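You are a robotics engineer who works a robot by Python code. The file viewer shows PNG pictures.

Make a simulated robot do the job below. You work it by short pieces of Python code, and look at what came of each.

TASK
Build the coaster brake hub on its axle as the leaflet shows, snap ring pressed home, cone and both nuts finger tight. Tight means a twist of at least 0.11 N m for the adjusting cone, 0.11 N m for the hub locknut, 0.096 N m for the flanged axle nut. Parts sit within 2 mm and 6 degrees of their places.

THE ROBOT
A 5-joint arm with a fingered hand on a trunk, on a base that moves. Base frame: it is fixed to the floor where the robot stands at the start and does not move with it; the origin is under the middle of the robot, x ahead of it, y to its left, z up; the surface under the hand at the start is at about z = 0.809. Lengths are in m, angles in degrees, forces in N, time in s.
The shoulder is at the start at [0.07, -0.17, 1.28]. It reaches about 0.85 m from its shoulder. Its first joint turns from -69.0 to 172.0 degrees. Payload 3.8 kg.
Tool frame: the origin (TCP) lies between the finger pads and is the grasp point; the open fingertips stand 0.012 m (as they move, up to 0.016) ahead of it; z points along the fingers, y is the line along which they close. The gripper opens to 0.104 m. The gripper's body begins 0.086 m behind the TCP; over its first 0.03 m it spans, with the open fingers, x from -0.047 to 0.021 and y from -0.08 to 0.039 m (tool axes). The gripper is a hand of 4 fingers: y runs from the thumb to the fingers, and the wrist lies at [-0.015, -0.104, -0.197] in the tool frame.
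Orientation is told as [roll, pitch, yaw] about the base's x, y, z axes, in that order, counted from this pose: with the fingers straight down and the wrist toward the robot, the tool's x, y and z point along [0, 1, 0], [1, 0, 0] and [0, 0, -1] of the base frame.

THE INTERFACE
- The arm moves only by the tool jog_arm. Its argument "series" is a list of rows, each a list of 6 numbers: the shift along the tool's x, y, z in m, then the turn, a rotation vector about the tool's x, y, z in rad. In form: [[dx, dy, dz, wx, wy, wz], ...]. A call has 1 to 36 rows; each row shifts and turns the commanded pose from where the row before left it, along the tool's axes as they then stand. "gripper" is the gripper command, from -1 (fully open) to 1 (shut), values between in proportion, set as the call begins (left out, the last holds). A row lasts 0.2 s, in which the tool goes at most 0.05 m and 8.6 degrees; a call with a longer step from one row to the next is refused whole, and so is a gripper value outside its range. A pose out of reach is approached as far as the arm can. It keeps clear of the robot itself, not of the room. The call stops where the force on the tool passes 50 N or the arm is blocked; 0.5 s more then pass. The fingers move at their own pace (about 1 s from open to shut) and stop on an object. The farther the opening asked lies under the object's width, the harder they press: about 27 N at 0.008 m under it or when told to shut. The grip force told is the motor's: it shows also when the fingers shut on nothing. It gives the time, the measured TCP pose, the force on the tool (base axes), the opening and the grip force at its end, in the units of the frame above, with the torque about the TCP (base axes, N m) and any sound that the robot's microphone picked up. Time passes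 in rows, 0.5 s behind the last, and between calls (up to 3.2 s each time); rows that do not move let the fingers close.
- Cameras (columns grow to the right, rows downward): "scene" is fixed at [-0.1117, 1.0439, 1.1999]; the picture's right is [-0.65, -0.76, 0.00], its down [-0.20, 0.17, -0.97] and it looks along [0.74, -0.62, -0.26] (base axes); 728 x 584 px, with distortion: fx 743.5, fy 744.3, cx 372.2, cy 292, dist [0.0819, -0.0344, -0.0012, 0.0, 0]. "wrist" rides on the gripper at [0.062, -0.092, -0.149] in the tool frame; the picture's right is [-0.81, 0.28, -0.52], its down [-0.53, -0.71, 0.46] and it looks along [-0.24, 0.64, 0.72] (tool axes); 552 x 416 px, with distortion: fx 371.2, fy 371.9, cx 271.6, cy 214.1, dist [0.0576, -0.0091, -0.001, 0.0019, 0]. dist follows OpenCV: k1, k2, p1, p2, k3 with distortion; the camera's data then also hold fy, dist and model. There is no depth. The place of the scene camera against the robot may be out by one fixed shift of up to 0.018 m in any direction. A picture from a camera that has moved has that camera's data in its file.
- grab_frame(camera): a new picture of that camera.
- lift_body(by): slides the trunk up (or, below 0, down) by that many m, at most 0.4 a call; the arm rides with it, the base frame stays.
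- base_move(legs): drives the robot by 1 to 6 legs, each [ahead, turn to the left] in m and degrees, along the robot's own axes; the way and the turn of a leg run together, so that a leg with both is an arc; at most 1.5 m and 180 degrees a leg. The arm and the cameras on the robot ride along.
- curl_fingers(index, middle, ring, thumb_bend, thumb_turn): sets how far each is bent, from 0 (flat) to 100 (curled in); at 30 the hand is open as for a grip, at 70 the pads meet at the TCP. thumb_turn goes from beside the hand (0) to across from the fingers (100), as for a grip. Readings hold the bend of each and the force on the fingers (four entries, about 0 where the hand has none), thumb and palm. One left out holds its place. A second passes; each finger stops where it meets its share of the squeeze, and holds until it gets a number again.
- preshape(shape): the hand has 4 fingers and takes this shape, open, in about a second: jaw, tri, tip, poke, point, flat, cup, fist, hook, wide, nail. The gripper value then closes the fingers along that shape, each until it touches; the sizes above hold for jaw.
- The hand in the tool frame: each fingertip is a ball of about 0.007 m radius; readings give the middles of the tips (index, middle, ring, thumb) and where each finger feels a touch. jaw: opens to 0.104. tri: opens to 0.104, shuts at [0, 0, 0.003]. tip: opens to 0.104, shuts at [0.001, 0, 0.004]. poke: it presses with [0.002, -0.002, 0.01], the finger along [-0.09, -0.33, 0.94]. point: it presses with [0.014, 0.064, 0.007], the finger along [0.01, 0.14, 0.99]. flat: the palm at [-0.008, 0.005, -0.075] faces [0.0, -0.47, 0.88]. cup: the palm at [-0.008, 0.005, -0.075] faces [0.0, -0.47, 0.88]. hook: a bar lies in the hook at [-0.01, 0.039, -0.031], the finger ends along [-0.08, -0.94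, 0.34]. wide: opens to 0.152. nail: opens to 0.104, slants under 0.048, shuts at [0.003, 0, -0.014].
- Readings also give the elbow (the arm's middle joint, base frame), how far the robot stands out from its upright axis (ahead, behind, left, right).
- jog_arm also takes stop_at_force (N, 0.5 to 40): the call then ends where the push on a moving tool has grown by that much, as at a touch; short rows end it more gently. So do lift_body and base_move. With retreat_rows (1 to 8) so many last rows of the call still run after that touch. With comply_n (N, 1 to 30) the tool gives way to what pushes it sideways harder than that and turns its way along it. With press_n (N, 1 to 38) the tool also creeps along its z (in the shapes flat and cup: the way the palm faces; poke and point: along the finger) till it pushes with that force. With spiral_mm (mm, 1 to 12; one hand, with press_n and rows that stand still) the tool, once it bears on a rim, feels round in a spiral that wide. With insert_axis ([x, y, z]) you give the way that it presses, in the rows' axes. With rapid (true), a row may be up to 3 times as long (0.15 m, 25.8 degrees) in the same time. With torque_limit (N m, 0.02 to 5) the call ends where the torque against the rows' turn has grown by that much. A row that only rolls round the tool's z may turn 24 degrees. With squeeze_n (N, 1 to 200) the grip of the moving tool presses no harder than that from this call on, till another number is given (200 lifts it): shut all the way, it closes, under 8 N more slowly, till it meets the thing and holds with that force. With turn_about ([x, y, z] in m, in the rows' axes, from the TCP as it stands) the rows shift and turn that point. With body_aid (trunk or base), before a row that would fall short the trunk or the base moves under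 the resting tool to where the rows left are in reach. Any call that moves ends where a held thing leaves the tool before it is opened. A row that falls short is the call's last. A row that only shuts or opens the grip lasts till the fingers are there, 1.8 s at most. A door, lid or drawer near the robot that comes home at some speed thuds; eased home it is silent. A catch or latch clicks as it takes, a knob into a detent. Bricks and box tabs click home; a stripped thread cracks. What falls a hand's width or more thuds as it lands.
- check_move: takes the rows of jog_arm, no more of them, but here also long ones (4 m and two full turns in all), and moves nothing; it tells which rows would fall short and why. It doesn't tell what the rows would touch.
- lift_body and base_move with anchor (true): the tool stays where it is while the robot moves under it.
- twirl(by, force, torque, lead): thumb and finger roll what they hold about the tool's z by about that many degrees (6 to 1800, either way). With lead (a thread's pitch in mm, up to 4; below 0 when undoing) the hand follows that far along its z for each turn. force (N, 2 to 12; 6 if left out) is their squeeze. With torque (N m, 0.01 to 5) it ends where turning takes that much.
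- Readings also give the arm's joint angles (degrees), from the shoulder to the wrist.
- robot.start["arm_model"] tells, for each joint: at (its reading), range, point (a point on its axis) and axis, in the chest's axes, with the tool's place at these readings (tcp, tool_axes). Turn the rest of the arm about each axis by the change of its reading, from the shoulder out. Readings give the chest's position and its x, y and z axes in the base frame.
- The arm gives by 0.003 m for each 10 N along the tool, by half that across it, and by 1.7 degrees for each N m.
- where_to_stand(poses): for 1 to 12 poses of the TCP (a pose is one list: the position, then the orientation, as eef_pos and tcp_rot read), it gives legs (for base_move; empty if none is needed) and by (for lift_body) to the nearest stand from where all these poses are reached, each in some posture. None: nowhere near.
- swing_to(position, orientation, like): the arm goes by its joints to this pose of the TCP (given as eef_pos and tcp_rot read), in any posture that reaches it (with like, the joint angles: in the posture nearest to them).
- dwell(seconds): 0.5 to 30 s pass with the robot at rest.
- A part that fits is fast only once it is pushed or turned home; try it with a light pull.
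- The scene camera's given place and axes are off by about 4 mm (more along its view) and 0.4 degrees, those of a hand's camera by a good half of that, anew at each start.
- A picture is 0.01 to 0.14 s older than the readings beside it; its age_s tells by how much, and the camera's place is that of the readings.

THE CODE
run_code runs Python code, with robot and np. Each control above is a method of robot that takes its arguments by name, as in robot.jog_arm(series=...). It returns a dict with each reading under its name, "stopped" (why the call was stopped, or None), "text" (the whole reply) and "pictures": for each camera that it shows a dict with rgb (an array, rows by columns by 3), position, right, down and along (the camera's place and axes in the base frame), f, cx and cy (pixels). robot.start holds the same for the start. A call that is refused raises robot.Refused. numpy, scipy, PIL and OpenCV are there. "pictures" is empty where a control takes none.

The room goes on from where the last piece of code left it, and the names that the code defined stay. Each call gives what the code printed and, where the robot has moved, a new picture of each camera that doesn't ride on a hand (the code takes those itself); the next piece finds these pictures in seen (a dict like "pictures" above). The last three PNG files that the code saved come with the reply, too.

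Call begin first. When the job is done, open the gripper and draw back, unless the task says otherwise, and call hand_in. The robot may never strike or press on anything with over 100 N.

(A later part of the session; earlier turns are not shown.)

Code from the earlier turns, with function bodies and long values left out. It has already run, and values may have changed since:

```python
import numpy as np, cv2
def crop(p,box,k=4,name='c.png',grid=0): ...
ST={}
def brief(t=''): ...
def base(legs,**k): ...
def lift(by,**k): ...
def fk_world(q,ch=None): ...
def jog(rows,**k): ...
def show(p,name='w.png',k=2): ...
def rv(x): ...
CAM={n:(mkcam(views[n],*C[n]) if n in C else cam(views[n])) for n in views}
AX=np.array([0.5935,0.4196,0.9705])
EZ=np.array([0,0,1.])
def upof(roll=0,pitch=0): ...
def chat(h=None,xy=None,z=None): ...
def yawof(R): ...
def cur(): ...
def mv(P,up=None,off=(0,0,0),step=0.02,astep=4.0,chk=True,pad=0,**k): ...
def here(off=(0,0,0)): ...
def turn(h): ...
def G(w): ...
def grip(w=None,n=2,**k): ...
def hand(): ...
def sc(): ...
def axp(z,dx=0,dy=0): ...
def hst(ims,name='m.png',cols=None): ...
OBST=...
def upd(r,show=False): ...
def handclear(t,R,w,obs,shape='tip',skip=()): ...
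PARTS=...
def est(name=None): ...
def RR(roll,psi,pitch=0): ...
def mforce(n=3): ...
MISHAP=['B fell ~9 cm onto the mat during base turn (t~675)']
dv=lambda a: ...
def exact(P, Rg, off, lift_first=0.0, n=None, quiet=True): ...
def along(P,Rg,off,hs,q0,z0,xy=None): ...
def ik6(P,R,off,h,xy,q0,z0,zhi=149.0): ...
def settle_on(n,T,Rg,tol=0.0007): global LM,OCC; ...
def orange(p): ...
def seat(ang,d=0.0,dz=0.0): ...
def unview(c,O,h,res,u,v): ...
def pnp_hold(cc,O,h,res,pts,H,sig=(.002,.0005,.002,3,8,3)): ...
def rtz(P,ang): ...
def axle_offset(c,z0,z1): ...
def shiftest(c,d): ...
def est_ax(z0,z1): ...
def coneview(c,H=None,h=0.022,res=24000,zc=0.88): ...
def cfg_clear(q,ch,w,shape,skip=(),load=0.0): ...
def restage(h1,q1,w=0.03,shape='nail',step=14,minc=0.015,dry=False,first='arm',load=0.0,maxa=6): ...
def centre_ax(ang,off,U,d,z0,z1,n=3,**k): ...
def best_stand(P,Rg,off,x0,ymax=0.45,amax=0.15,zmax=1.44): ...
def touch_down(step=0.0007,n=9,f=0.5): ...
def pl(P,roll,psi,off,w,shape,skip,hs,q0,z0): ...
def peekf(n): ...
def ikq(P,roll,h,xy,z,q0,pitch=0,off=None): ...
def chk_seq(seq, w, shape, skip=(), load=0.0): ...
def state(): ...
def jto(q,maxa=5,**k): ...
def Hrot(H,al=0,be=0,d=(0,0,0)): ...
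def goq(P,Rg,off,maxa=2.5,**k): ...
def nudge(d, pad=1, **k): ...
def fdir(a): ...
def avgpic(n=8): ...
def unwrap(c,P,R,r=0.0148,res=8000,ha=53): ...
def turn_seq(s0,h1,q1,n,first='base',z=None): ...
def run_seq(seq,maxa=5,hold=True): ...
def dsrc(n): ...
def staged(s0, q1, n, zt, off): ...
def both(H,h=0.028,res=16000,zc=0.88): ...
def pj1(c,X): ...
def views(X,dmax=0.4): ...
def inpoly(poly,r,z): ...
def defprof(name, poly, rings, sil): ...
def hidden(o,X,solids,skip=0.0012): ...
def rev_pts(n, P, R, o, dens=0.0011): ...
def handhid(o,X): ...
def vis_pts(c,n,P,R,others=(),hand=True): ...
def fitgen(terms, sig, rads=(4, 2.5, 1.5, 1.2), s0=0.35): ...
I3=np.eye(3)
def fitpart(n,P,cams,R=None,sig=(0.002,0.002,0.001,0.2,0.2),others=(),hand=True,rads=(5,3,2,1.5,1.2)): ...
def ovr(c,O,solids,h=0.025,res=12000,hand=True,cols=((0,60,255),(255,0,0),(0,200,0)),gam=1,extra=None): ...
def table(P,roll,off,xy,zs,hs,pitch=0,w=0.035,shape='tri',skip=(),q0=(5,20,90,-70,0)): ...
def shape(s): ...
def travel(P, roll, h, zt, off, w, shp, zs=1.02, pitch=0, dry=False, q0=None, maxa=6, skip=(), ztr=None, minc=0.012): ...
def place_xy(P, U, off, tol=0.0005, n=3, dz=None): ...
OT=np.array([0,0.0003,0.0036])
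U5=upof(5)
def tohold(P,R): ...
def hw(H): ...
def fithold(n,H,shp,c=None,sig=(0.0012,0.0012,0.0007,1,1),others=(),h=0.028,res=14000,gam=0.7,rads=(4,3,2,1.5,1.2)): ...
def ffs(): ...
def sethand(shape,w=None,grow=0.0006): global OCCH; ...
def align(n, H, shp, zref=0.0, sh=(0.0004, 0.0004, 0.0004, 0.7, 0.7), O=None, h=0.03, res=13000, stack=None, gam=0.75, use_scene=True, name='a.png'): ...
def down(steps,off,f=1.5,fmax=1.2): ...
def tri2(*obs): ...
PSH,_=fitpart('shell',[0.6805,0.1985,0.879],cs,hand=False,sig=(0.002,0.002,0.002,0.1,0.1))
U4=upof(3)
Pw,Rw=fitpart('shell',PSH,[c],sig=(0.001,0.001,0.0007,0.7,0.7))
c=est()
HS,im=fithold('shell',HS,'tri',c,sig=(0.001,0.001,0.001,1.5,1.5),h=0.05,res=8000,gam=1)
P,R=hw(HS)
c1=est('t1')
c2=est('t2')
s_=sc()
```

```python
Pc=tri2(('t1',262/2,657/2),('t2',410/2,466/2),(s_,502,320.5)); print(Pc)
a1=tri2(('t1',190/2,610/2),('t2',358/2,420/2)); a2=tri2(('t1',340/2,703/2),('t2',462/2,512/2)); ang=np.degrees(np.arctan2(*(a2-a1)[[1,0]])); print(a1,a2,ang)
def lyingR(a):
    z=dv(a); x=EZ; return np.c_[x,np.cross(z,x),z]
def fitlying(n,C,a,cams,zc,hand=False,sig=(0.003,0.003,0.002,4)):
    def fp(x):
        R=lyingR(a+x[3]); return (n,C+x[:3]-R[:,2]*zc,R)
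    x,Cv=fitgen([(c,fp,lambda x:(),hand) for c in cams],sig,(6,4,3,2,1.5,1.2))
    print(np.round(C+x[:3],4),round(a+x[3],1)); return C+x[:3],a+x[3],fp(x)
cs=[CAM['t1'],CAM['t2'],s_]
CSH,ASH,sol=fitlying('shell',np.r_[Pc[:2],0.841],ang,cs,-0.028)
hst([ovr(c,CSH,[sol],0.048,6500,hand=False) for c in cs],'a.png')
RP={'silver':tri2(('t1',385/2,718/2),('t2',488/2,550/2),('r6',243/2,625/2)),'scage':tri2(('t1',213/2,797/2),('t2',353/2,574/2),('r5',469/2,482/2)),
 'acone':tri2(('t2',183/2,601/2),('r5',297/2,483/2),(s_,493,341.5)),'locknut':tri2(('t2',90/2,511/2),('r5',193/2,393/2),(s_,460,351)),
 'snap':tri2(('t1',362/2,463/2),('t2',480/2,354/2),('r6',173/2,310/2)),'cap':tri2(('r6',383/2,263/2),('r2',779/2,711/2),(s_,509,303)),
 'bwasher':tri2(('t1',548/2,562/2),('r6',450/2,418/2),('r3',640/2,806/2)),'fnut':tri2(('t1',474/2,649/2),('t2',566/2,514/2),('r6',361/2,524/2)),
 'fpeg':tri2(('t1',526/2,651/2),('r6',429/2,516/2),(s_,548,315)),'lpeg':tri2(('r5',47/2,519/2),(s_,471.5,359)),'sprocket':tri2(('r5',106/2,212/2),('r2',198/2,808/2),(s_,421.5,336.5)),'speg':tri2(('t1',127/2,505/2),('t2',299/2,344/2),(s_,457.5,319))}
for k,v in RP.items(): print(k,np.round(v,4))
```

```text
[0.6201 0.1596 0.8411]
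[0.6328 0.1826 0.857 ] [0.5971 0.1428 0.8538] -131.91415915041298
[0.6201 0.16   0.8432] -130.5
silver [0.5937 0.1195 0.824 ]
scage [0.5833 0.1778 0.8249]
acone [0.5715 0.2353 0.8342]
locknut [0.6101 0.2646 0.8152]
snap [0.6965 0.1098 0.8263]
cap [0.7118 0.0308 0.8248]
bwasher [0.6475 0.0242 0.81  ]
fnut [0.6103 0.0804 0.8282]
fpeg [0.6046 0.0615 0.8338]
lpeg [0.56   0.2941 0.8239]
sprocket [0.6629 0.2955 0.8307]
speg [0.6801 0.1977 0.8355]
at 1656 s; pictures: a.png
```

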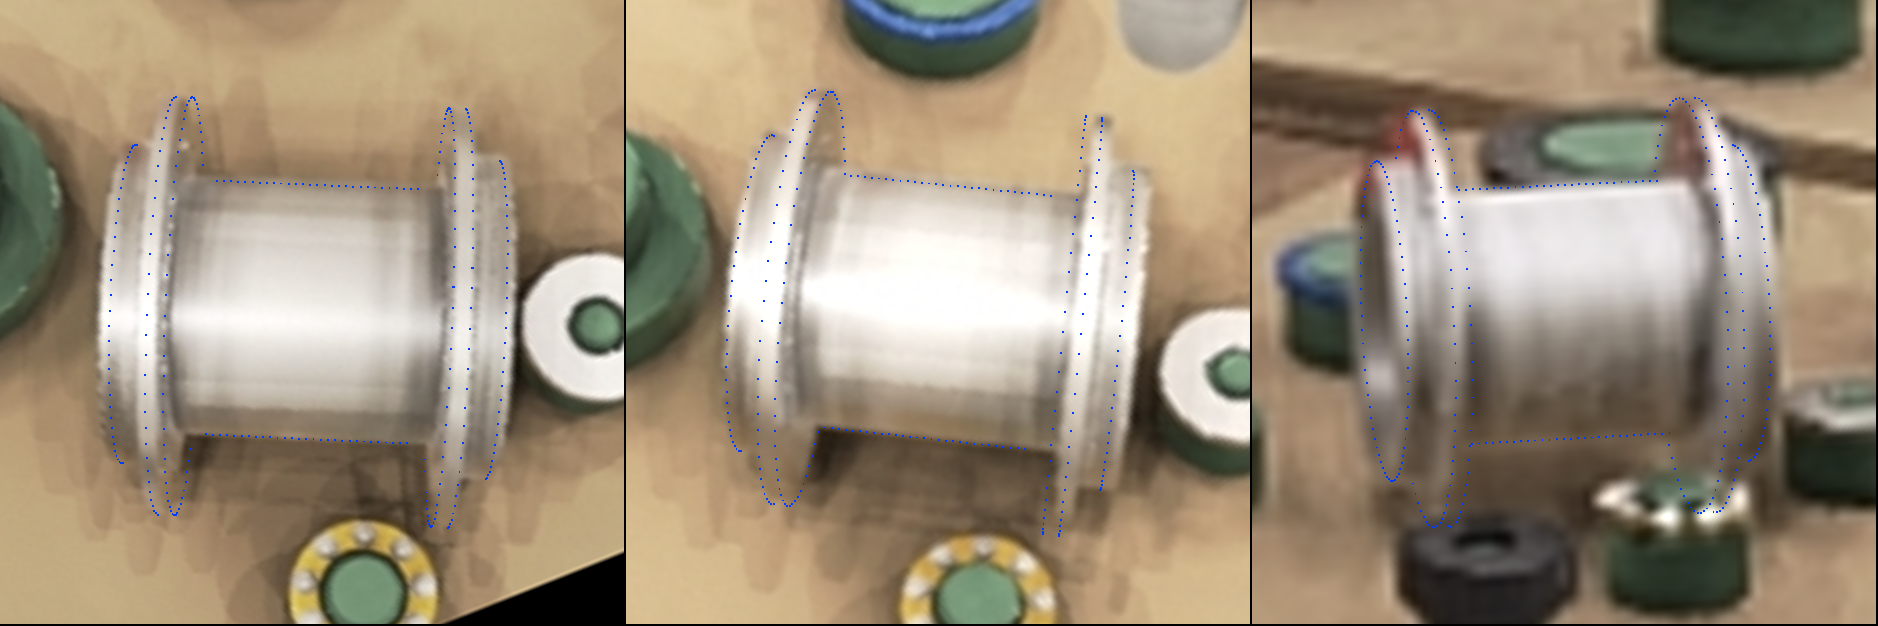

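```python
defprof('shell',[(15.5,22),(15.5,-22),(17,-23.5),(21,-27),(21.3,-29.5),(24.5,-29.5),(24.5,-22),(32,-22),(32,-19.5),(21,-19.5),(19.5,-18),(19.5,18),(21,19.5),(32,19.5),(32,22),(24.5,22),(24.5,29.5),(21.3,29.5),(21,27),(17,23.5)],
        [(32,22),(32,19.5),(32,-22),(32,-19.5),(15.5,22),(15.5,-22),(21.3,29.3),(21.3,-29.3),(24.4,29.2),(24.4,-29.2)],[(19.5,17,19.5,-17)])
CSH,ASH,sol=fitlying('shell',CSH,ASH,cs,0.0,sig=(0.002,0.002,0.001,2))
PARTS.pop('shell',None)
for k,r_,zt in (('silver',0.0115,0.827),('scage',0.012,0.829),('acone',0.013,0.835),('locknut',0.0105,0.816),('snap',0.02,0.827),('cap',0.027,0.826),('fnut',0.012,0.831),('fpeg',0.006,0.835),('lpeg',0.01,0.826),('sprocket',0.037,0.831),('speg',0.0145,0.836)):
    PARTS[k]=(RP[k][0],RP[k][1],r_,zt)
PARTS['speg_b']=(RP['speg'][0],RP['speg'][1],0.023,0.823)
OBST['shell']=([0.62,0.16,0.84],[0.621,0.161,0.84],0.04)
psi=ASH+90
for xy in [(-0.107,0.31),(-0.09,0.27),(-0.06,0.22)]:
    print(xy); along(CSH,RR(2,psi),OT,range(8,36,4),(15,25,80,-70,45),1.3,xy=xy)
    b=np.degrees(np.arctan2(AX[1]-xy[1],AX[0]-xy[0]))
    table(axp(0.888),-88,OT,xy,(0.87,0.93),(round(b+30),round(b+36),round(b+42)),w=0.04,skip=('shoes',),q0=(30,45,128,-85,-50))
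Rg=RR(2,psi); print(handclear(CSH-Rg@OT,Rg,0.05,PARTS,'tri'))
```

```text
[0.6203 0.1601 0.8429] -130.5
(-0.107, 0.31)
  h 32 z 1.256 [ 23.  35.  76. -83.  64.] sens -1.0 (0.066, 'wrist-shell')
z 0.87 h 39 psi 75 [41.0, 24.0, 123.0, -78.0, -71.0] m 21 (0.034, 'wrist-table') [(3.9, 'index0', 'cone'), (6.8, 'index1', 'cone')]
z 0.87 h 45 psi 73 [37.0, 37.0, 126.0, -81.0, -60.0] m 18 (0.033, 'wrist-table') [(3.9, 'index0', 'cone'), (6.8, 'index1', 'cone')]
z 0.87 h 51 psi 69 [31.0, 52.0, 128.0, -84.0, -47.0] m 16 (0.033, 'wrist-table') [(3.9, 'index0', 'cone'), (6.8, 'index1', 'cone')]
z 0.93 h 39 psi 77 [30.0, 27.0, 123.0, -68.0, -66.0] m 21 (0.034, 'wrist-table') [(3.9, 'index0', 'cone'), (6.8, 'index1', 'cone')]
z 0.93 h 45 psi 76 [24.0, 43.0, 127.0, -70.0, -50.0] m 17 (0.034, 'wrist-table') [(3.9, 'index0', 'cone'), (6.8, 'index1', 'cone')]
z 0.93 h 51 psi 77 [9.0, 69.0, 129.0, -68.0, -21.0] m 15 (0.034, 'wrist-table') [(3.9, 'index0', 'cone'), (6.8, 'index1', 'cone')]
(-0.09, 0.27)
z 0.87 h 42 psi 79 [41.0, 23.0, 125.0, -79.0, -71.0] m 19 (0.034, 'wrist-table') [(3.9, 'index0', 'cone'), (6.8, 'index1', 'cone')]
z 0.87 h 48 psi 77 [37.0, 36.0, 127.0, -82.0, -61.0] m 17 (0.034, 'wrist-table') [(3.9, 'index0', 'cone'), (6.8, 'index1', 'cone')]
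z 0.87 h 54 psi 73 [31.0, 51.0, 130.0, -85.0, -47.0] m 14 (0.034, 'wrist-table') [(3.9, 'index0', 'cone'), (6.8, 'index1', 'cone')]
z 0.93 h 42 psi 81 [29.0, 26.0, 125.0, -69.0, -67.0] m 19 (0.034, 'wrist-table') [(3.9, 'index0', 'cone'), (6.8, 'index1', 'cone')]
z 0.93 h 48 psi 80 [23.0, 42.0, 128.0, -71.0, -51.0] m 16 (0.034, 'wrist-table') [(3.9, 'index0', 'cone'), (6.8, 'index1', 'cone')]
z 0.93 h 54 psi 81 [9.0, 69.0, 131.0, -70.0, -22.0] m 13 (0.034, 'wrist-table') [(3.9, 'index0', 'cone'), (6.8, 'index1', 'cone')]
(-0.06, 0.22)
z 0.87 h 47 psi 84 [40.0, 24.0, 128.0, -82.0, -71.0] m 16 (0.034, 'wrist-table') [(3.9, 'index0', 'cone'), (6.8, 'index1', 'cone')]
z 0.87 h 53 psi 81 [36.0, 37.0, 131.0, -85.0, -60.0] m 13 (0.034, 'wrist-table') [(3.9, 'index0', 'cone'), (6.8, 'index1', 'cone')]
z 0.87 h 59 psi 78 [30.0, 52.0, 133.0, -89.0, -46.0] m 11 (0.034, 'wrist-table') [(3.9, 'index0', 'cone'), (6.8, 'index1', 'cone')]
z 0.93 h 47 psi 86 [28.0, 27.0, 129.0, -71.0, -65.0] m 15 (0.033, 'wrist-table') [(3.9, 'index0', 'cone'), (6.8, 'index1', 'cone')]
z 0.93 h 53 psi 85 [21.0, 44.0, 132.0, -73.0, -49.0] m 12 (0.033, 'wrist-table') [(3.9, 'index0', 'cone'), (6.8, 'index1', 'cone')]
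[(6.5, 'thumb0', 'scage'), (24.5, 'thumb1', 'scage'), (30.4, 'middle0', 'silver')]
at 1656 s; pictures: none, as the robot has not moved
```

```python
def moveto_base(xy1,qsafe=(5,12,110,-75,15),z=1.48,w=0.05,shp='tri',back=None):
    h,xy,z0,q=state(); d=np.array(xy1)-xy; L=float(np.linalg.norm(d)); a=np.degrees(np.arctan2(d[1],d[0]))
    if back is None: back=abs((a-20+180)%360-180)>90
    if back: a=(a+360)%360-180; L=-L
    qs=np.array(qsafe,float)
    seq=[(h,xy,z,q),(h,xy,z,qs),(a,xy,z,qs),(a,np.array(xy1),z,qs)]
    wst,zm=chk_seq(seq,w,shp); print(a,L,wst,zm); assert wst[0]>0.02
    if z-z0>0.004: lift(z-z0)
    jto(qs,7); turn(a)
    if not ST['stopped']: base([[L,0]])
    brief()
moveto_base((-0.107,0.31))
grip(0.05,n=2,squeeze_n=5); hand()
r=upd(robot.curl_fingers(ring=25)); hand()
r=upd(robot.curl_fingers(index=56,middle=56,thumb_bend=56)); hand()
r=upd(robot.curl_fingers(index=50,middle=50,thumb_bend=50)); hand()
c=est(); show(c,'w.png',1)
```

```text
37.639755588257 -0.23072082697493956 (0.0726, (72.6, 'thumb0', 'axle'), (0.165, 'wrist-axle'), [0.647, 0.432, 1.054]) 1.004
 t 1663.2 p [0.4504, 0.4257, 1.0563] rpy [-2.2, -4.2, 24.3] F [0.1, 0.8, -0.7] T [-0.06, 0.04, 0.01] op 0.0783 g 0.0 q [5.2, 12.0, 109.9, -75.3, 15.0] base [-0.1124, 0.3096, 36.7] cz 1.4825
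op 0.0501 g 0.0 ff [0.0, 0.0, 0.0, 0.0, 0.0, 0.0] bend [51.0, 51.0, 95.0, 52.0, 100.0] tips [[8.6, 31.4, 4.3], [-8.7, 32.0, 4.7], [-25.0, -7.3, -54.2], [-0.9, -33.1, 2.8]] {}
op 0.051 g 0.1 ff [0.0, 0.0, 0.0, 0.0, 0.0, 0.0] bend [50.0, 51.0, 91.0, 52.0, 100.0] tips [[8.6, 31.4, 4.3], [-8.7, 32.0, 4.7], [-27.7, -8.4, -49.2], [-0.9, -33.1, 2.8]] {}
op 0.038 g 0.0 ff [0.1, 0.0, 0.1, 0.1, 0.0, 0.1] bend [56.0, 56.0, 86.0, 56.0, 100.0] tips [[6.7, 26.3, 4.5], [-11.1, 26.3, 4.7], [-26.4, -2.5, -40.8], [0.2, -27.0, 3.0]] {}
op 0.0512 g 0.1 ff [0.0, 0.0, 0.0, 0.1, 0.1, 0.1] bend [51.0, 50.0, 82.0, 51.0, 100.0] tips [[5.2, 32.2, 4.2], [-11.4, 33.9, 3.9], [-27.3, 1.1, -32.6], [0.2, -34.6, 2.8]] {}
at 1668 s; pictures: scene, w.png
```

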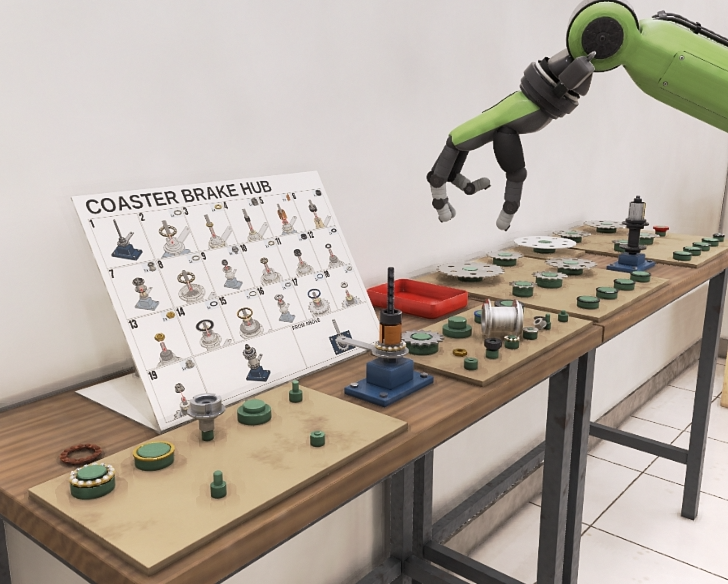

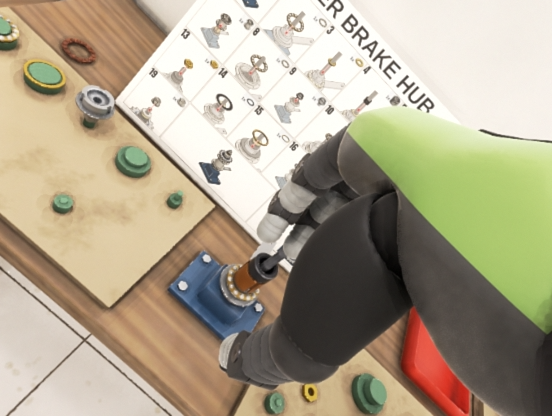

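```python
jog([[0]*6],squeeze_n=20); r=upd(robot.curl_fingers(index=50,middle=50,ring=22,thumb_bend=50)); hand()
upd(robot.dwell(seconds=1.5)); hand()
jog([[0]*6],squeeze_n=6); hand()
c=est(); show(c,'w.png',1)
Rg=RR(2,ASH+90)
along(CSH,Rg,OT,range(26,40,2),(23,35,76,-83,64),1.256)
```

```text
op 0.0513 g 0.1 ff [0.1, 0.1, 0.0, 0.1, 0.0, 0.1] bend [51.0, 50.0, 49.0, 51.0, 100.0] tips [[5.2, 32.2, 4.2], [-11.4, 33.9, 3.9], [-27.7, 38.0, -9.2], [0.2, -34.6, 2.8]] {}
op 0.0518 g 0.1 ff [0.0, 0.0, 0.0, 0.0, 0.0, 0.0] bend [51.0, 50.0, 34.0, 49.0, 100.0] tips [[5.2, 32.2, 4.2], [-11.4, 33.9, 3.9], [-27.6, 55.5, -2.8], [0.2, -34.6, 2.8]] {}
op 0.0518 g 0.0 ff [0.0, 0.0, 0.1, 0.0, 0.1, 0.1] bend [51.0, 50.0, 31.0, 48.0, 100.0] tips [[5.2, 32.2, 4.2], [-11.4, 33.9, 3.9], [-28.3, 59.5, -2.5], [0.2, -34.6, 2.8]] {}
  h 30 z 1.193 [ 29.  35.  80. -91.  59.] sens -0.5 (0.066, 'wrist-shell')
  h 32 z 1.256 [ 24.  35.  74. -82.  63.] sens -0.9 (0.066, 'wrist-shell')
  h 34 z 1.298 [ 21.  35.  69. -75.  66.] sens -1.3 (0.066, 'wrist-shell')
  h 36 z 1.332 [ 19.  36.  63. -70.  69.] sens -1.6 (0.066, 'wrist-shell')
  h 38 z 1.36 [ 18.  36.  58. -64.  71.] sens -1.9 (0.066, 'wrist-shell')
at 1673 s; pictures: scene, w.png
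```

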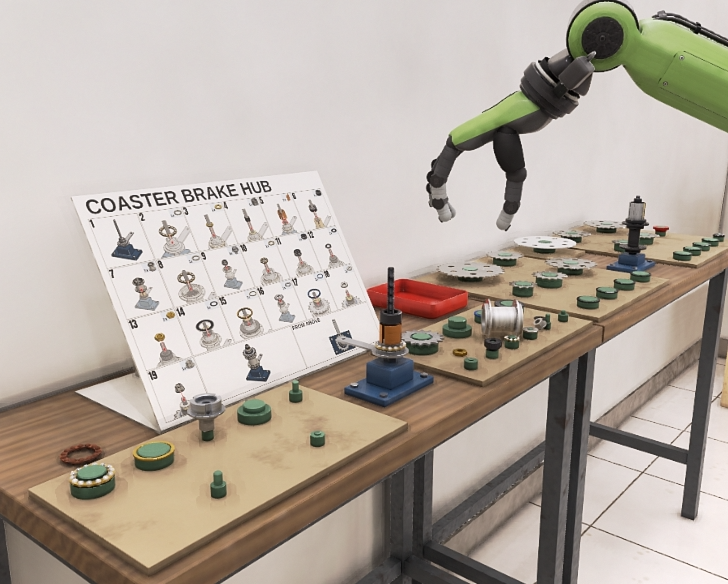

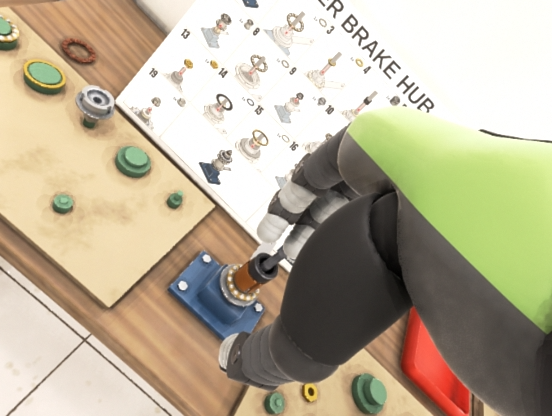

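```python
OS=np.array([-0.003,-0.001,0.003])
Rg=RR(1,ASH+90)
h,xy,z,q=state()
q1,z1,e=ik6(CSH,Rg,OS,34,xy,(21,35,69,-75,66),1.3); print(q1,z1,e)
qm=np.array([15,28,90,-85,50.])
seq=[(h,xy,z,q),(34,xy,z,q),(34,xy,z,qm),(34,xy,z,q1),(34,xy,z1+0.07,q1)]
for s in seq: print(np.round(fk_world(s[3],chat(*s[:3]))[0],3))
print(chk_seq(seq,0.06,'tri'))
```

```text
[ 22.7214  35.6345  70.1903 -78.7042  64.8987] 1.2796379141303447 2.650003163572013e-15
[0.448 0.426 1.058]
[0.453 0.399 1.058]
[0.55  0.259 1.047]
[0.623 0.162 1.049]
[0.623 0.162 0.916]
((0.076, (76.0, 'thumb0', 'scage'), (0.132, 'wrist-shell'), [0.623, 0.162, 0.916]), np.float64(0.916))
at 1673 s; pictures: none, as the robot has not moved
```

```python
ok=run_seq(seq[1:],maxa=6,hold=False); brief(); hand()
est(); exact(CSH+[0,0,0.05],Rg,OS); brief()
c=est(); s_=sc(); sethand('tri',0.054)
C2,A2,sol=fitlying('shell',CSH,ASH,[c],0.0,hand=True,sig=(0.002,0.002,0.0007,1.5)); print(np.round(cur()[1].T@(C2-here(OS))*1e3,1),yawof(cur()[1])-90-A2)
hst([ovr(c,CSH+[0,0,0.01],[sol],0.06,7000)],'a.png')
```

```text
t 1680.5 p [0.6198, 0.1592, 0.9165] rpy [0.9, -0.1, -40.7] F [-0.4, 0.2, 0.9] T [0.03, 0.01, 0.0] op 0.0518 g 0.2 q [22.4, 35.7, 70.6, -78.9, 65.0] base [-0.112, 0.31, 34.1] cz 1.3492
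op 0.0518 g 0.2 ff [0.0, 0.0, 0.1, 0.0, 0.1, 0.0] bend [51.0, 50.0, 22.0, 48.0, 100.0] tips [[5.2, 32.2, 4.2], [-11.4, 33.9, 3.9], [-27.7, 70.2, -3.8], [0.2, -34.6, 2.8]] {}
 t 1682.1 p [0.6226, 0.1626, 0.8963] rpy [1.1, 0.2, -40.5] F [-0.2, -0.7, 0.1] T [0.0, 0.02, -0.02] op 0.0518 g 0.1 q [23.2, 35.5, 70.2, -79.2, 64.6] base [-0.112, 0.31, 34.1] cz 1.3264
[0.6211 0.1604 0.8432] -131.4
[-1.3  0.9 48.7] 0.964300603279014
at 1682 s; pictures: scene, a.png
```

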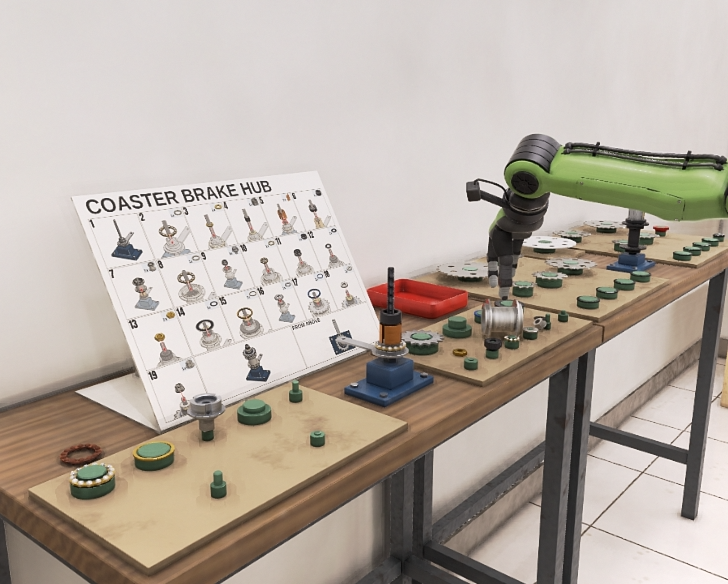

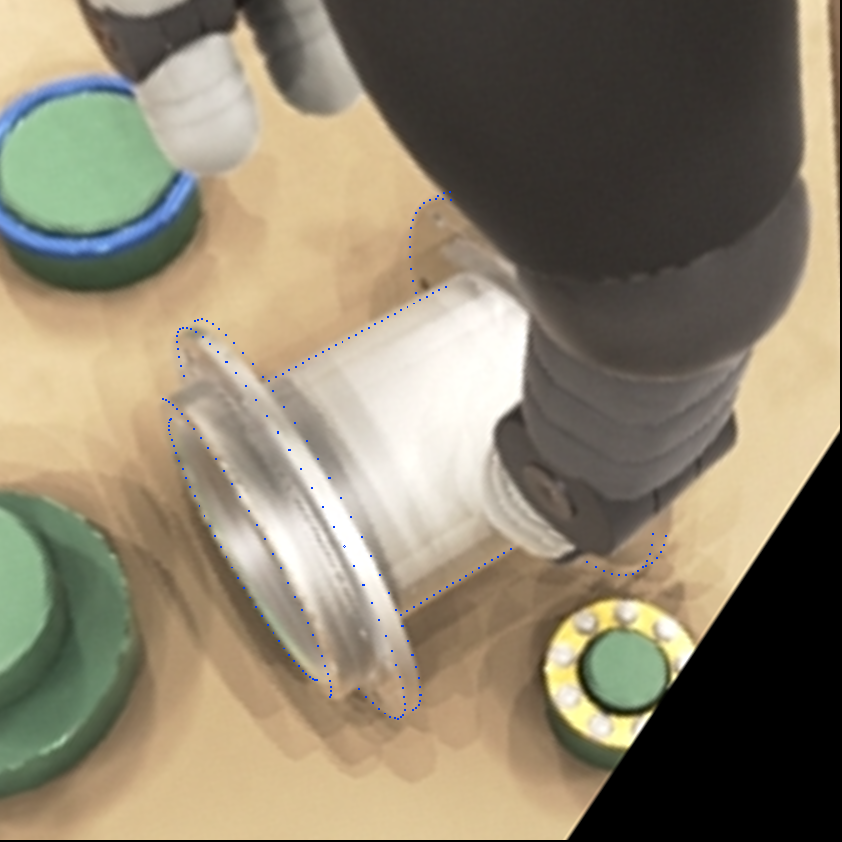

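```python
CSH=(CSH+C2)/2; ASH=(ASH+A2)/2; Rg=RR(1,ASH+90)
exact(CSH+[0,0,0.042],Rg,OS)
ok=down([0.012,0.010,0.010],OS,1.5)
c=est(); s_=sc(); sethand('tri',0.054)
C2,A2,sol=fitlying('shell',CSH,ASH,[c],0.0,hand=True,sig=(0.0015,0.0015,0.0007,1.0)); print(np.round(cur()[1].T@(C2-here(OS))*1e3,1),yawof(cur()[1])-90-A2)
hst([ovr(c,CSH+[0,0,0.005],[sol],0.05,8000),ovr(s_,CSH+[0,0,0.005],[sol],0.05,8000)],'a.png')
```

```text
[0.6208 0.1602 0.8734] [ 0.27  0.26 -0.37] [0.0, 0.0, 0.0, 0.1, 0.1, 0.0] 
[0.6208 0.1604 0.862 ] [-0.06  0.06 -0.29] [0.0, 0.1, 0.1, 0.0, 0.0, 0.1] 
[0.6201 0.1593 0.8529] [-0.15  0.04  0.14] [0.0, 0.0, 0.0, 0.0, 0.1, 0.0] 
[0.6207 0.1597 0.8418] -131.1
[ 0.5  0.6 10.9] 0.033321458830414485
at 1690 s; pictures: scene, a.png
```

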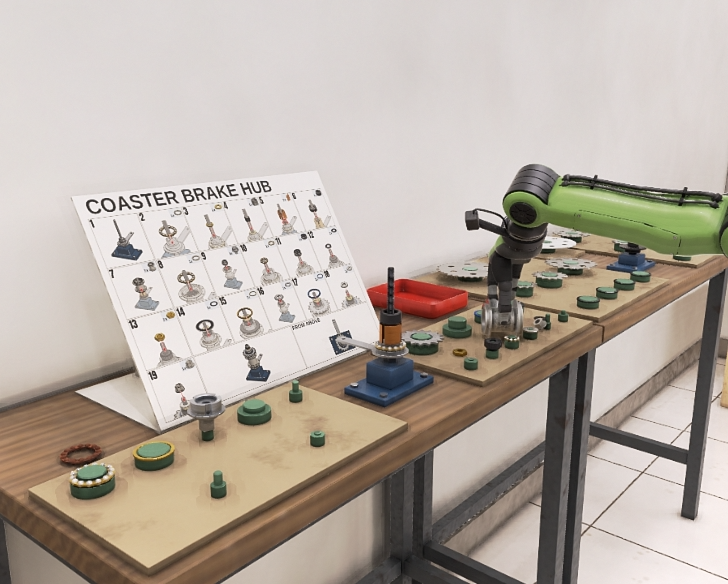

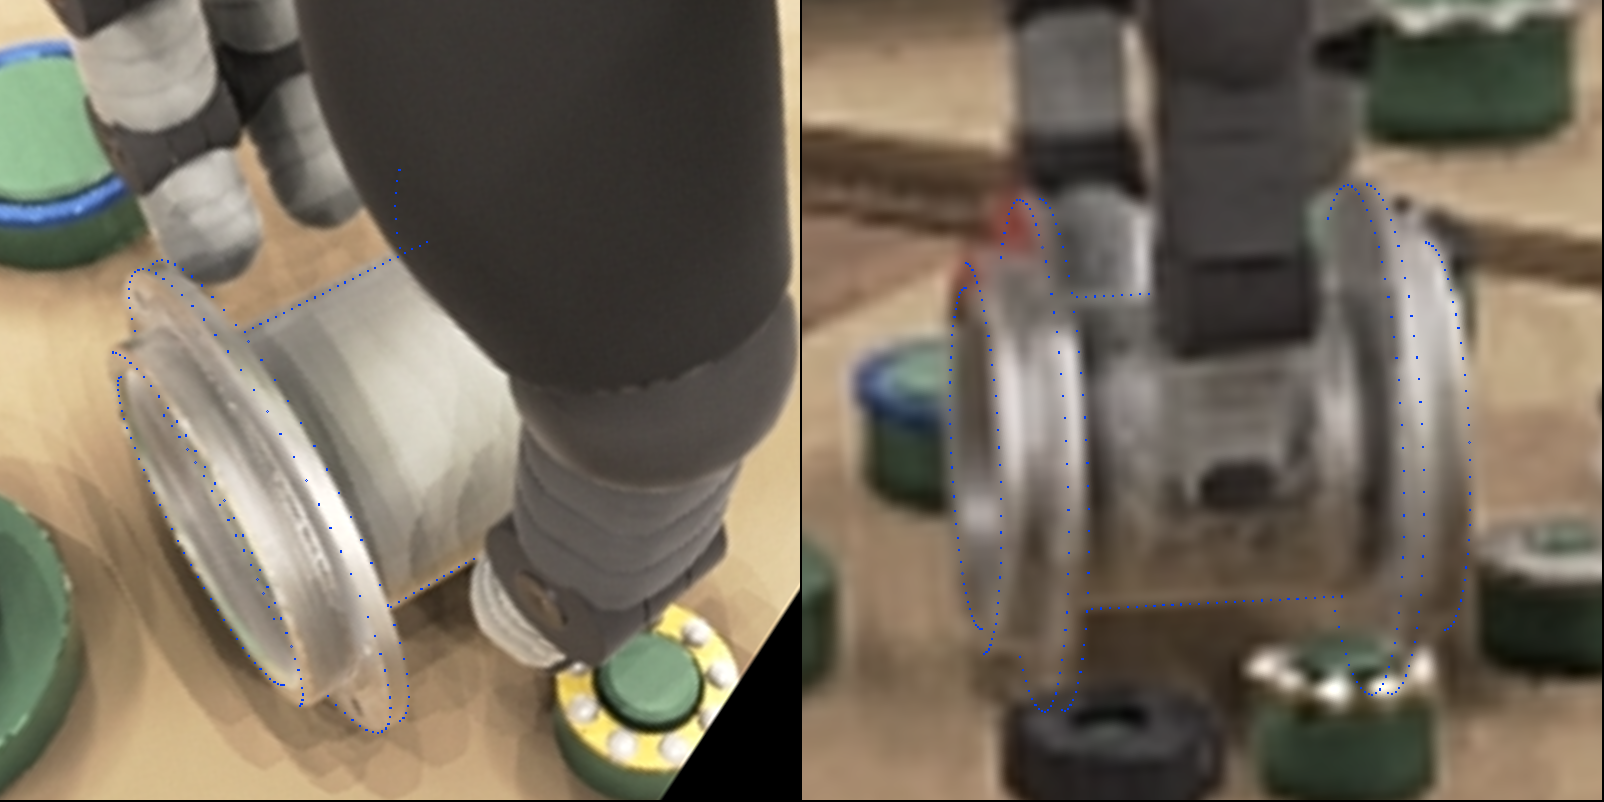

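```python
ok=down([0.007,0.0045],OS,1.5)
jog([[0]*6],squeeze_n=4)
r=upd(robot.curl_fingers(index=61,middle=61,thumb_bend=61)); hand()
r=upd(robot.dwell(seconds=1)); hand(); print(ST['mean force'])
c=est(); s_=sc(); sethand('tri',0.039)
C2,A2,sol=fitlying('shell',CSH,ASH,[c],0.0,hand=True,sig=(0.0015,0.0015,0.0007,1.0)); print(np.round(cur()[1].T@(C2-here(OS))*1e3,1),yawof(cur()[1])-90-A2)
hst([ovr(c,CSH+[0,0,0.005],[sol],0.05,8000)],'a.png')
```

```text
[0.6199 0.1603 0.8461] [ 0.25  0.34 -0.14] [0.1, 0.0, 0.0, 0.0, 0.0, 0.0] 
[0.6207 0.1598 0.8405] [0.17 0.2  0.3 ] [0.1, 0.1, 0.0, 0.0, 0.1, 0.0] 
op 0.037 g 2.5 ff [1.6, 0.9, 0.0, 0.0, 2.5, 0.0] bend [52.0, 51.0, 22.0, 50.0, 100.0] tips [[6.3, 29.7, 5.1], [-10.8, 30.8, 4.3], [-27.7, 70.2, -3.8], [2.3, -22.2, 3.3]] {'touch': [[0.0068, 0.0236, 0.0056], [-0.011, 0.0257, 0.005], None, [0.0018, -0.0151, 0.003]]}
op 0.037 g 3.1 ff [1.6, 0.9, 0.0, 0.0, 2.5, 0.0] bend [52.0, 51.0, 22.0, 50.0, 100.0] tips [[6.3, 29.7, 5.1], [-10.8, 30.8, 4.3], [-27.7, 70.2, -3.8], [1.4, -21.1, 2.9]] {'touch': [[0.0067, 0.0236, 0.0045], [-0.0107, 0.0247, 0.0057], None, [0.0011, -0.0154, 0.0032]]}
[-0.75, -0.4, 0.33]
[0.6238 0.1581 0.844 ] -129.1
[ 1.   4.  -3.2] -1.9506650815334865
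at 1696 s; pictures: scene, a.png
```

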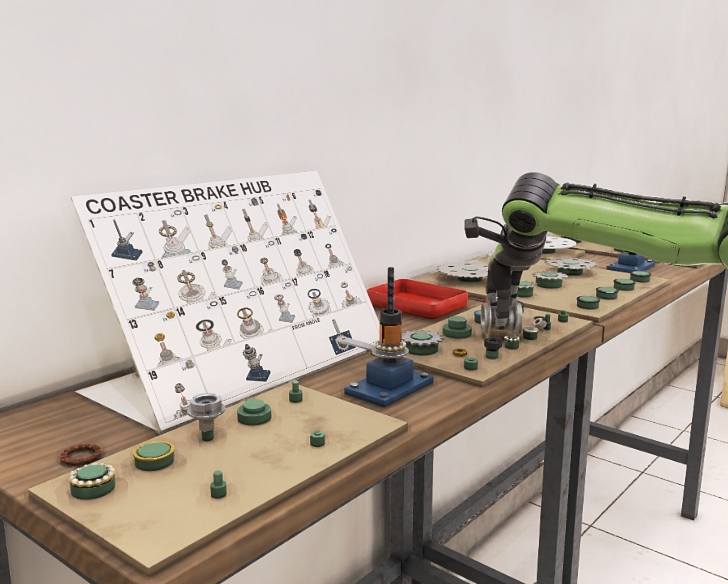

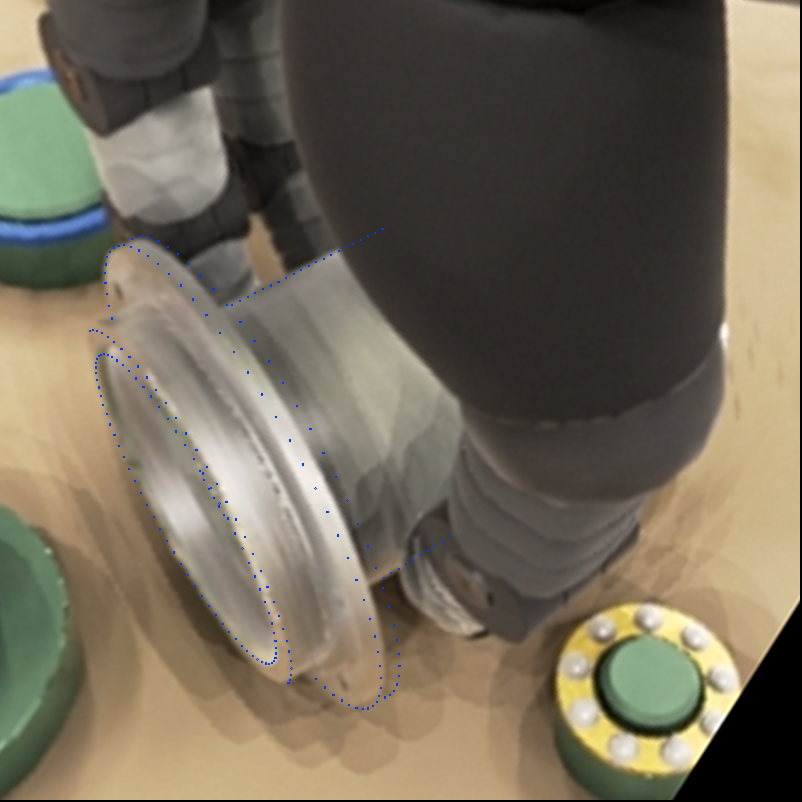

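```python
r=jog([[0]*6]*3,squeeze_n=7); print(ffs(),ST['grip_force'])
r=upd(robot.curl_fingers(index=61,middle=61,thumb_bend=61)); print(ffs(),ST['grip_force'])
lift(0.004); print(ffs(),mforce())
upd(robot.dwell(seconds=3)); print(ffs(),ST['mean force']); hand()
c=est(); s_=sc(); sethand('tri',0.039)
HS=(np.array([-0.003,0.0045,0.002]),np.array([[0,0,-1.],[0,-1,0],[-1,0,0]]))
HS,im=fithold('shell',HS,'tri',c,sig=(0.002,0.002,0.002,3,3),h=0.05,res=8000,gam=1,rads=(6,4,3,2,1.5,1.2)) if False else (HS,None)
def fith2(n,H,c,sig=(0.0015,0.0015,0.0015,2.5,2.5),cams=(),others=(),rads=(6,4,3,2,1.5,1.2)):
    P,R=hw(H); sg=np.r_[sig[:3],np.radians(sig[3:])]; Rt=cur()[1]
    fp=lambda x:(n,P+Rt@x[:3],R@rv(np.r_[x[3:5],0]))
    x,C=fitgen([(k,fp,lambda x:others,True) for k in (c,)+tuple(cams)],sg,rads)
    _,P2,R2=fp(x); H2=tohold(P2,R2); print('hold',np.round(H2[0]*1e3,1),'axis',np.round(H2[1][:,2],3),'sd',np.round(np.sqrt(np.diag(C))[:3]*1e3,2),np.round(np.degrees(np.sqrt(np.diag(C))[3:]),2))
    return H2
HS=fith2('shell',HS,c)
P,R=hw(HS); hst([ovr(x,P,[('shell',P,R)],0.05,8000) for x in (c,s_)],'a.png')
```

```text
(0.037, [1.7, 0.9, 0.0, 0.0, 2.6, 0.0], [[6.8, 25.1, 4.9], [-11.0, 24.6, 4.8], None, [0.7, -14.6, 3.2]]) 2.2
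(0.0367, [1.8, 1.0, 0.0, 0.0, 2.8, 0.0], [[6.7, 22.8, 5.5], [-11.0, 23.6, 5.8], None, [1.2, -16.9, 3.4]]) 2.9
(0.0368, [1.5, 1.0, 0.0, 0.1, 2.6, 0.0], [[6.9, 22.8, 5.7], [-11.1, 23.4, 6.3], None, [1.1, -15.6, 2.6]]) [-0.47 -0.13 -1.51]
(0.0369, [1.5, 0.9, 0.1, 0.1, 2.4, 0.0], [[6.7, 23.4, 4.5], [-11.2, 22.3, 5.7], None, [0.8, -17.3, 5.0]]) [-0.25, 0.12, -0.75]
op 0.0369 g 2.9 ff [1.5, 0.9, 0.1, 0.1, 2.4, 0.0] bend [53.0, 52.0, 22.0, 60.0, 100.0] tips [[7.7, 28.8, 4.8], [-10.9, 28.7, 5.7], [-27.7, 70.2, -3.8], [0.5, -23.0, 3.0]] {'touch': [[0.0067, 0.0234, 0.0045], [-0.0112, 0.0223, 0.0057], None, [0.0008, -0.0173, 0.005]]}
hold [-2.4  2.7  5. ] axis [-1.     0.005 -0.027] sd [0.09 0.25 0.39] [0.13 0.13]
at 1702 s; pictures: scene, a.png
```

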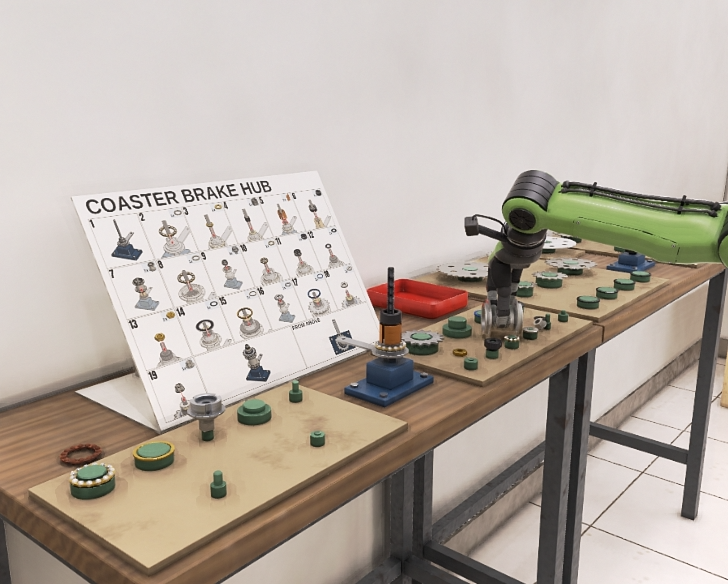

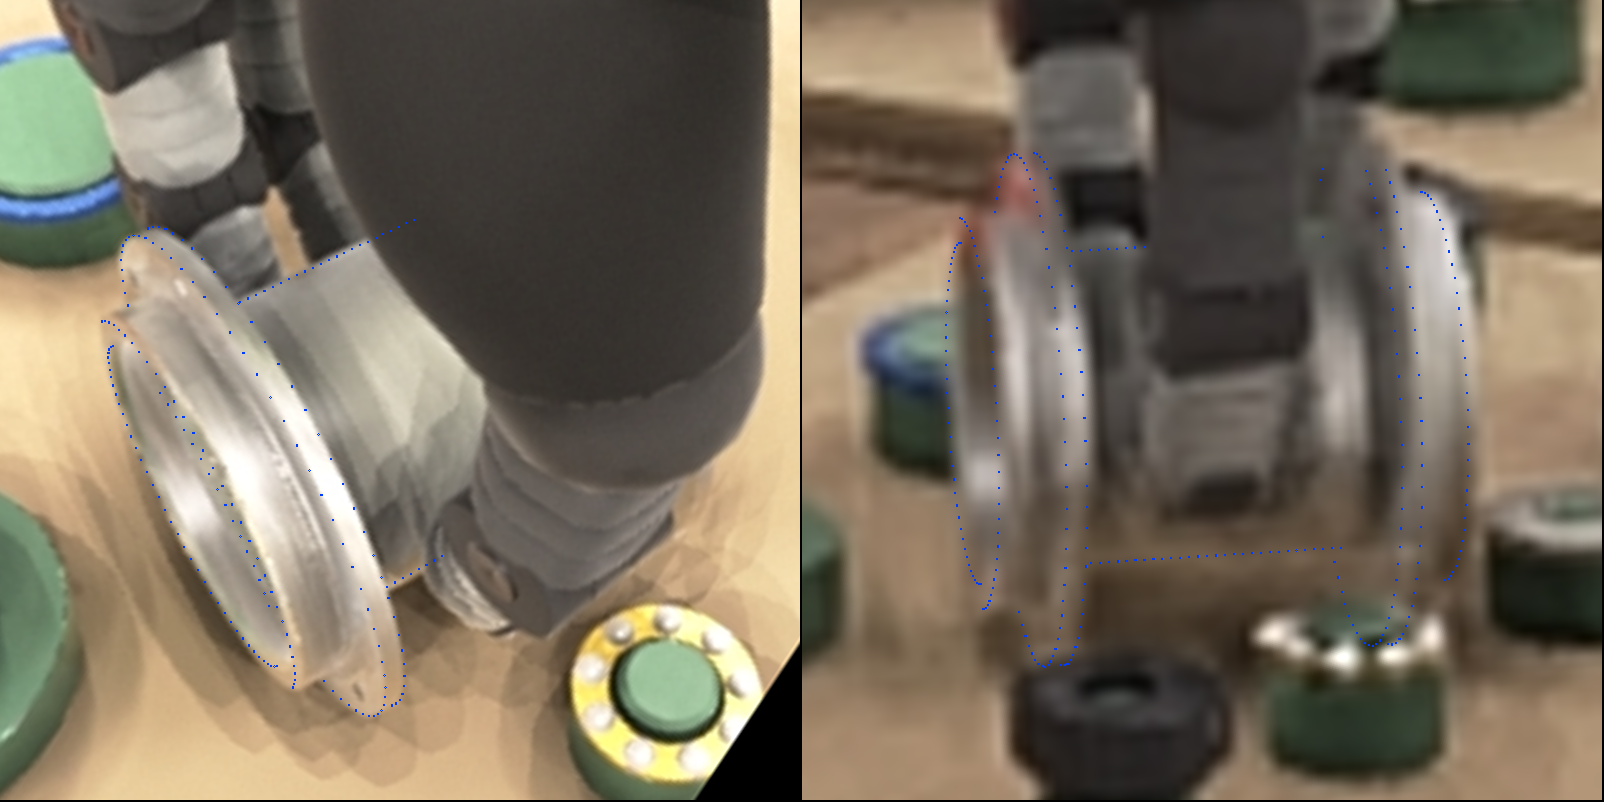

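```python
lift(-0.003); print(ffs(),mforce())
r=upd(robot.curl_fingers(thumb_bend=52)); hand()
r=upd(robot.curl_fingers(index=51,middle=51)); hand()
c=est(); sethand('tri',0.048); H0=fith2('shell',(np.array([-0.0024,0.0027,0.003]),HS[1]),c,sig=(0.001,0.0015,0.001,1,1))
Cw=hw(H0)[0]; print(Cw)
P,R=hw(H0); hst([ovr(c,P,[('shell',P,R)],0.05,8000)],'a.png')
```

```text
(0.0368, [1.7, 1.2, 0.0, 0.0, 3.2, 0.0], [[6.7, 24.1, 5.1], [-11.3, 22.7, 6.0], None, [0.8, -16.7, 3.0]]) [-0.58 -0.19  2.51]
op 0.0427 g 0.1 ff [0.0, 0.0, 0.1, 0.0, 0.0, 0.1] bend [56.0, 53.0, 22.0, 49.0, 100.0] tips [[6.6, 25.0, 4.3], [-11.1, 27.5, 5.0], [-27.7, 70.2, -3.8], [0.1, -32.3, 2.8]] {}
op 0.0478 g 0.0 ff [0.1, 0.0, 0.0, 0.1, 0.1, 0.0] bend [52.0, 50.0, 22.0, 48.0, 100.0] tips [[5.7, 31.2, 3.9], [-10.7, 32.1, 3.7], [-27.7, 70.2, -3.8], [0.1, -32.3, 2.8]] {}
hold [-2.3 -2.1  3.2] axis [-1.     0.008 -0.029] sd [0.09 0.23 0.4 ] [0.13 0.14]
[0.6196 0.1614 0.8422]
at 1705 s; pictures: scene, a.png
```

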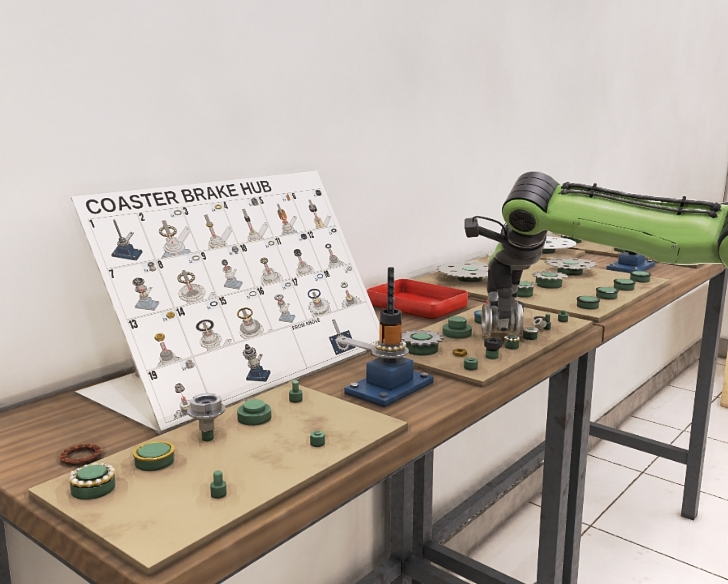

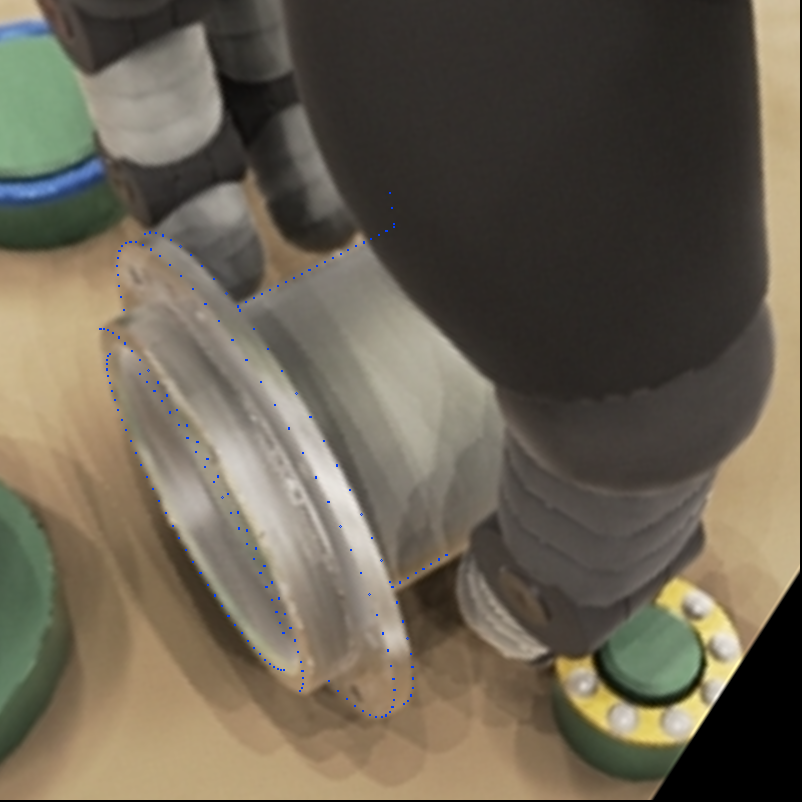

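```python
r=upd(robot.curl_fingers(thumb_bend=53,index=54,middle=54)); hand()
ok=down([0.002],OS,1.5)
jog([[0]*6],squeeze_n=7.5)
r=upd(robot.curl_fingers(index=70,middle=70,thumb_bend=70)); hand()
jog([[0]*6],squeeze_n=12)
r=upd(robot.curl_fingers(index=70,middle=70,thumb_bend=70)); hand(); print(mforce())
c=est(); sethand('tri',0.039); HS=fith2('shell',(np.array([-0.0024,-0.001,0.001]),HS[1]),c,sig=(0.001,0.0015,0.001,1,1))
```

```text
op 0.0438 g 0.0 ff [0.0, 0.1, 0.0, 0.0, 0.0, 0.1] bend [53.0, 53.0, 22.0, 48.0, 100.0] tips [[5.7, 28.6, 3.7], [-12.0, 28.3, 3.8], [-27.7, 70.2, -3.8], [0.8, -29.5, 2.8]] {}
[0.6197 0.1602 0.8391] [ 0.05 -0.21 -0.35] [0.1, 0.0, 0.1, 0.0, 0.1, 0.1] 
op 0.0363 g 4.1 ff [2.3, 1.6, 0.0, 0.1, 4.3, 0.0] bend [51.0, 51.0, 22.0, 61.0, 100.0] tips [[9.0, 27.6, 6.5], [-11.3, 28.4, 9.8], [-27.7, 70.2, -3.8], [-0.8, -22.1, 4.2]] {'touch': [[0.0099, 0.0226, 0.0049], [-0.0113, 0.0234, 0.0074], None, [0.0004, -0.0155, 0.003]]}
op 0.0357 g 7.3 ff [2.6, 4.3, 0.1, 0.0, 7.8, 0.1] bend [52.0, 52.0, 22.0, 64.0, 100.0] tips [[6.7, 27.9, 6.3], [-12.1, 26.8, 8.3], [-27.7, 70.2, -3.8], [-1.2, -22.1, 5.1]] {'touch': [[0.0069, 0.0226, 0.0057], [-0.0121, 0.0225, 0.0087], None, [-0.0007, -0.0166, 0.0035]]}
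[-0.87  0.79  1.44]
hold [-2.4  2.1  1. ] axis [-1.    -0.008 -0.027] sd [0.1  0.28 0.43] [0.12 0.13]
at 1711 s; pictures: scene
```

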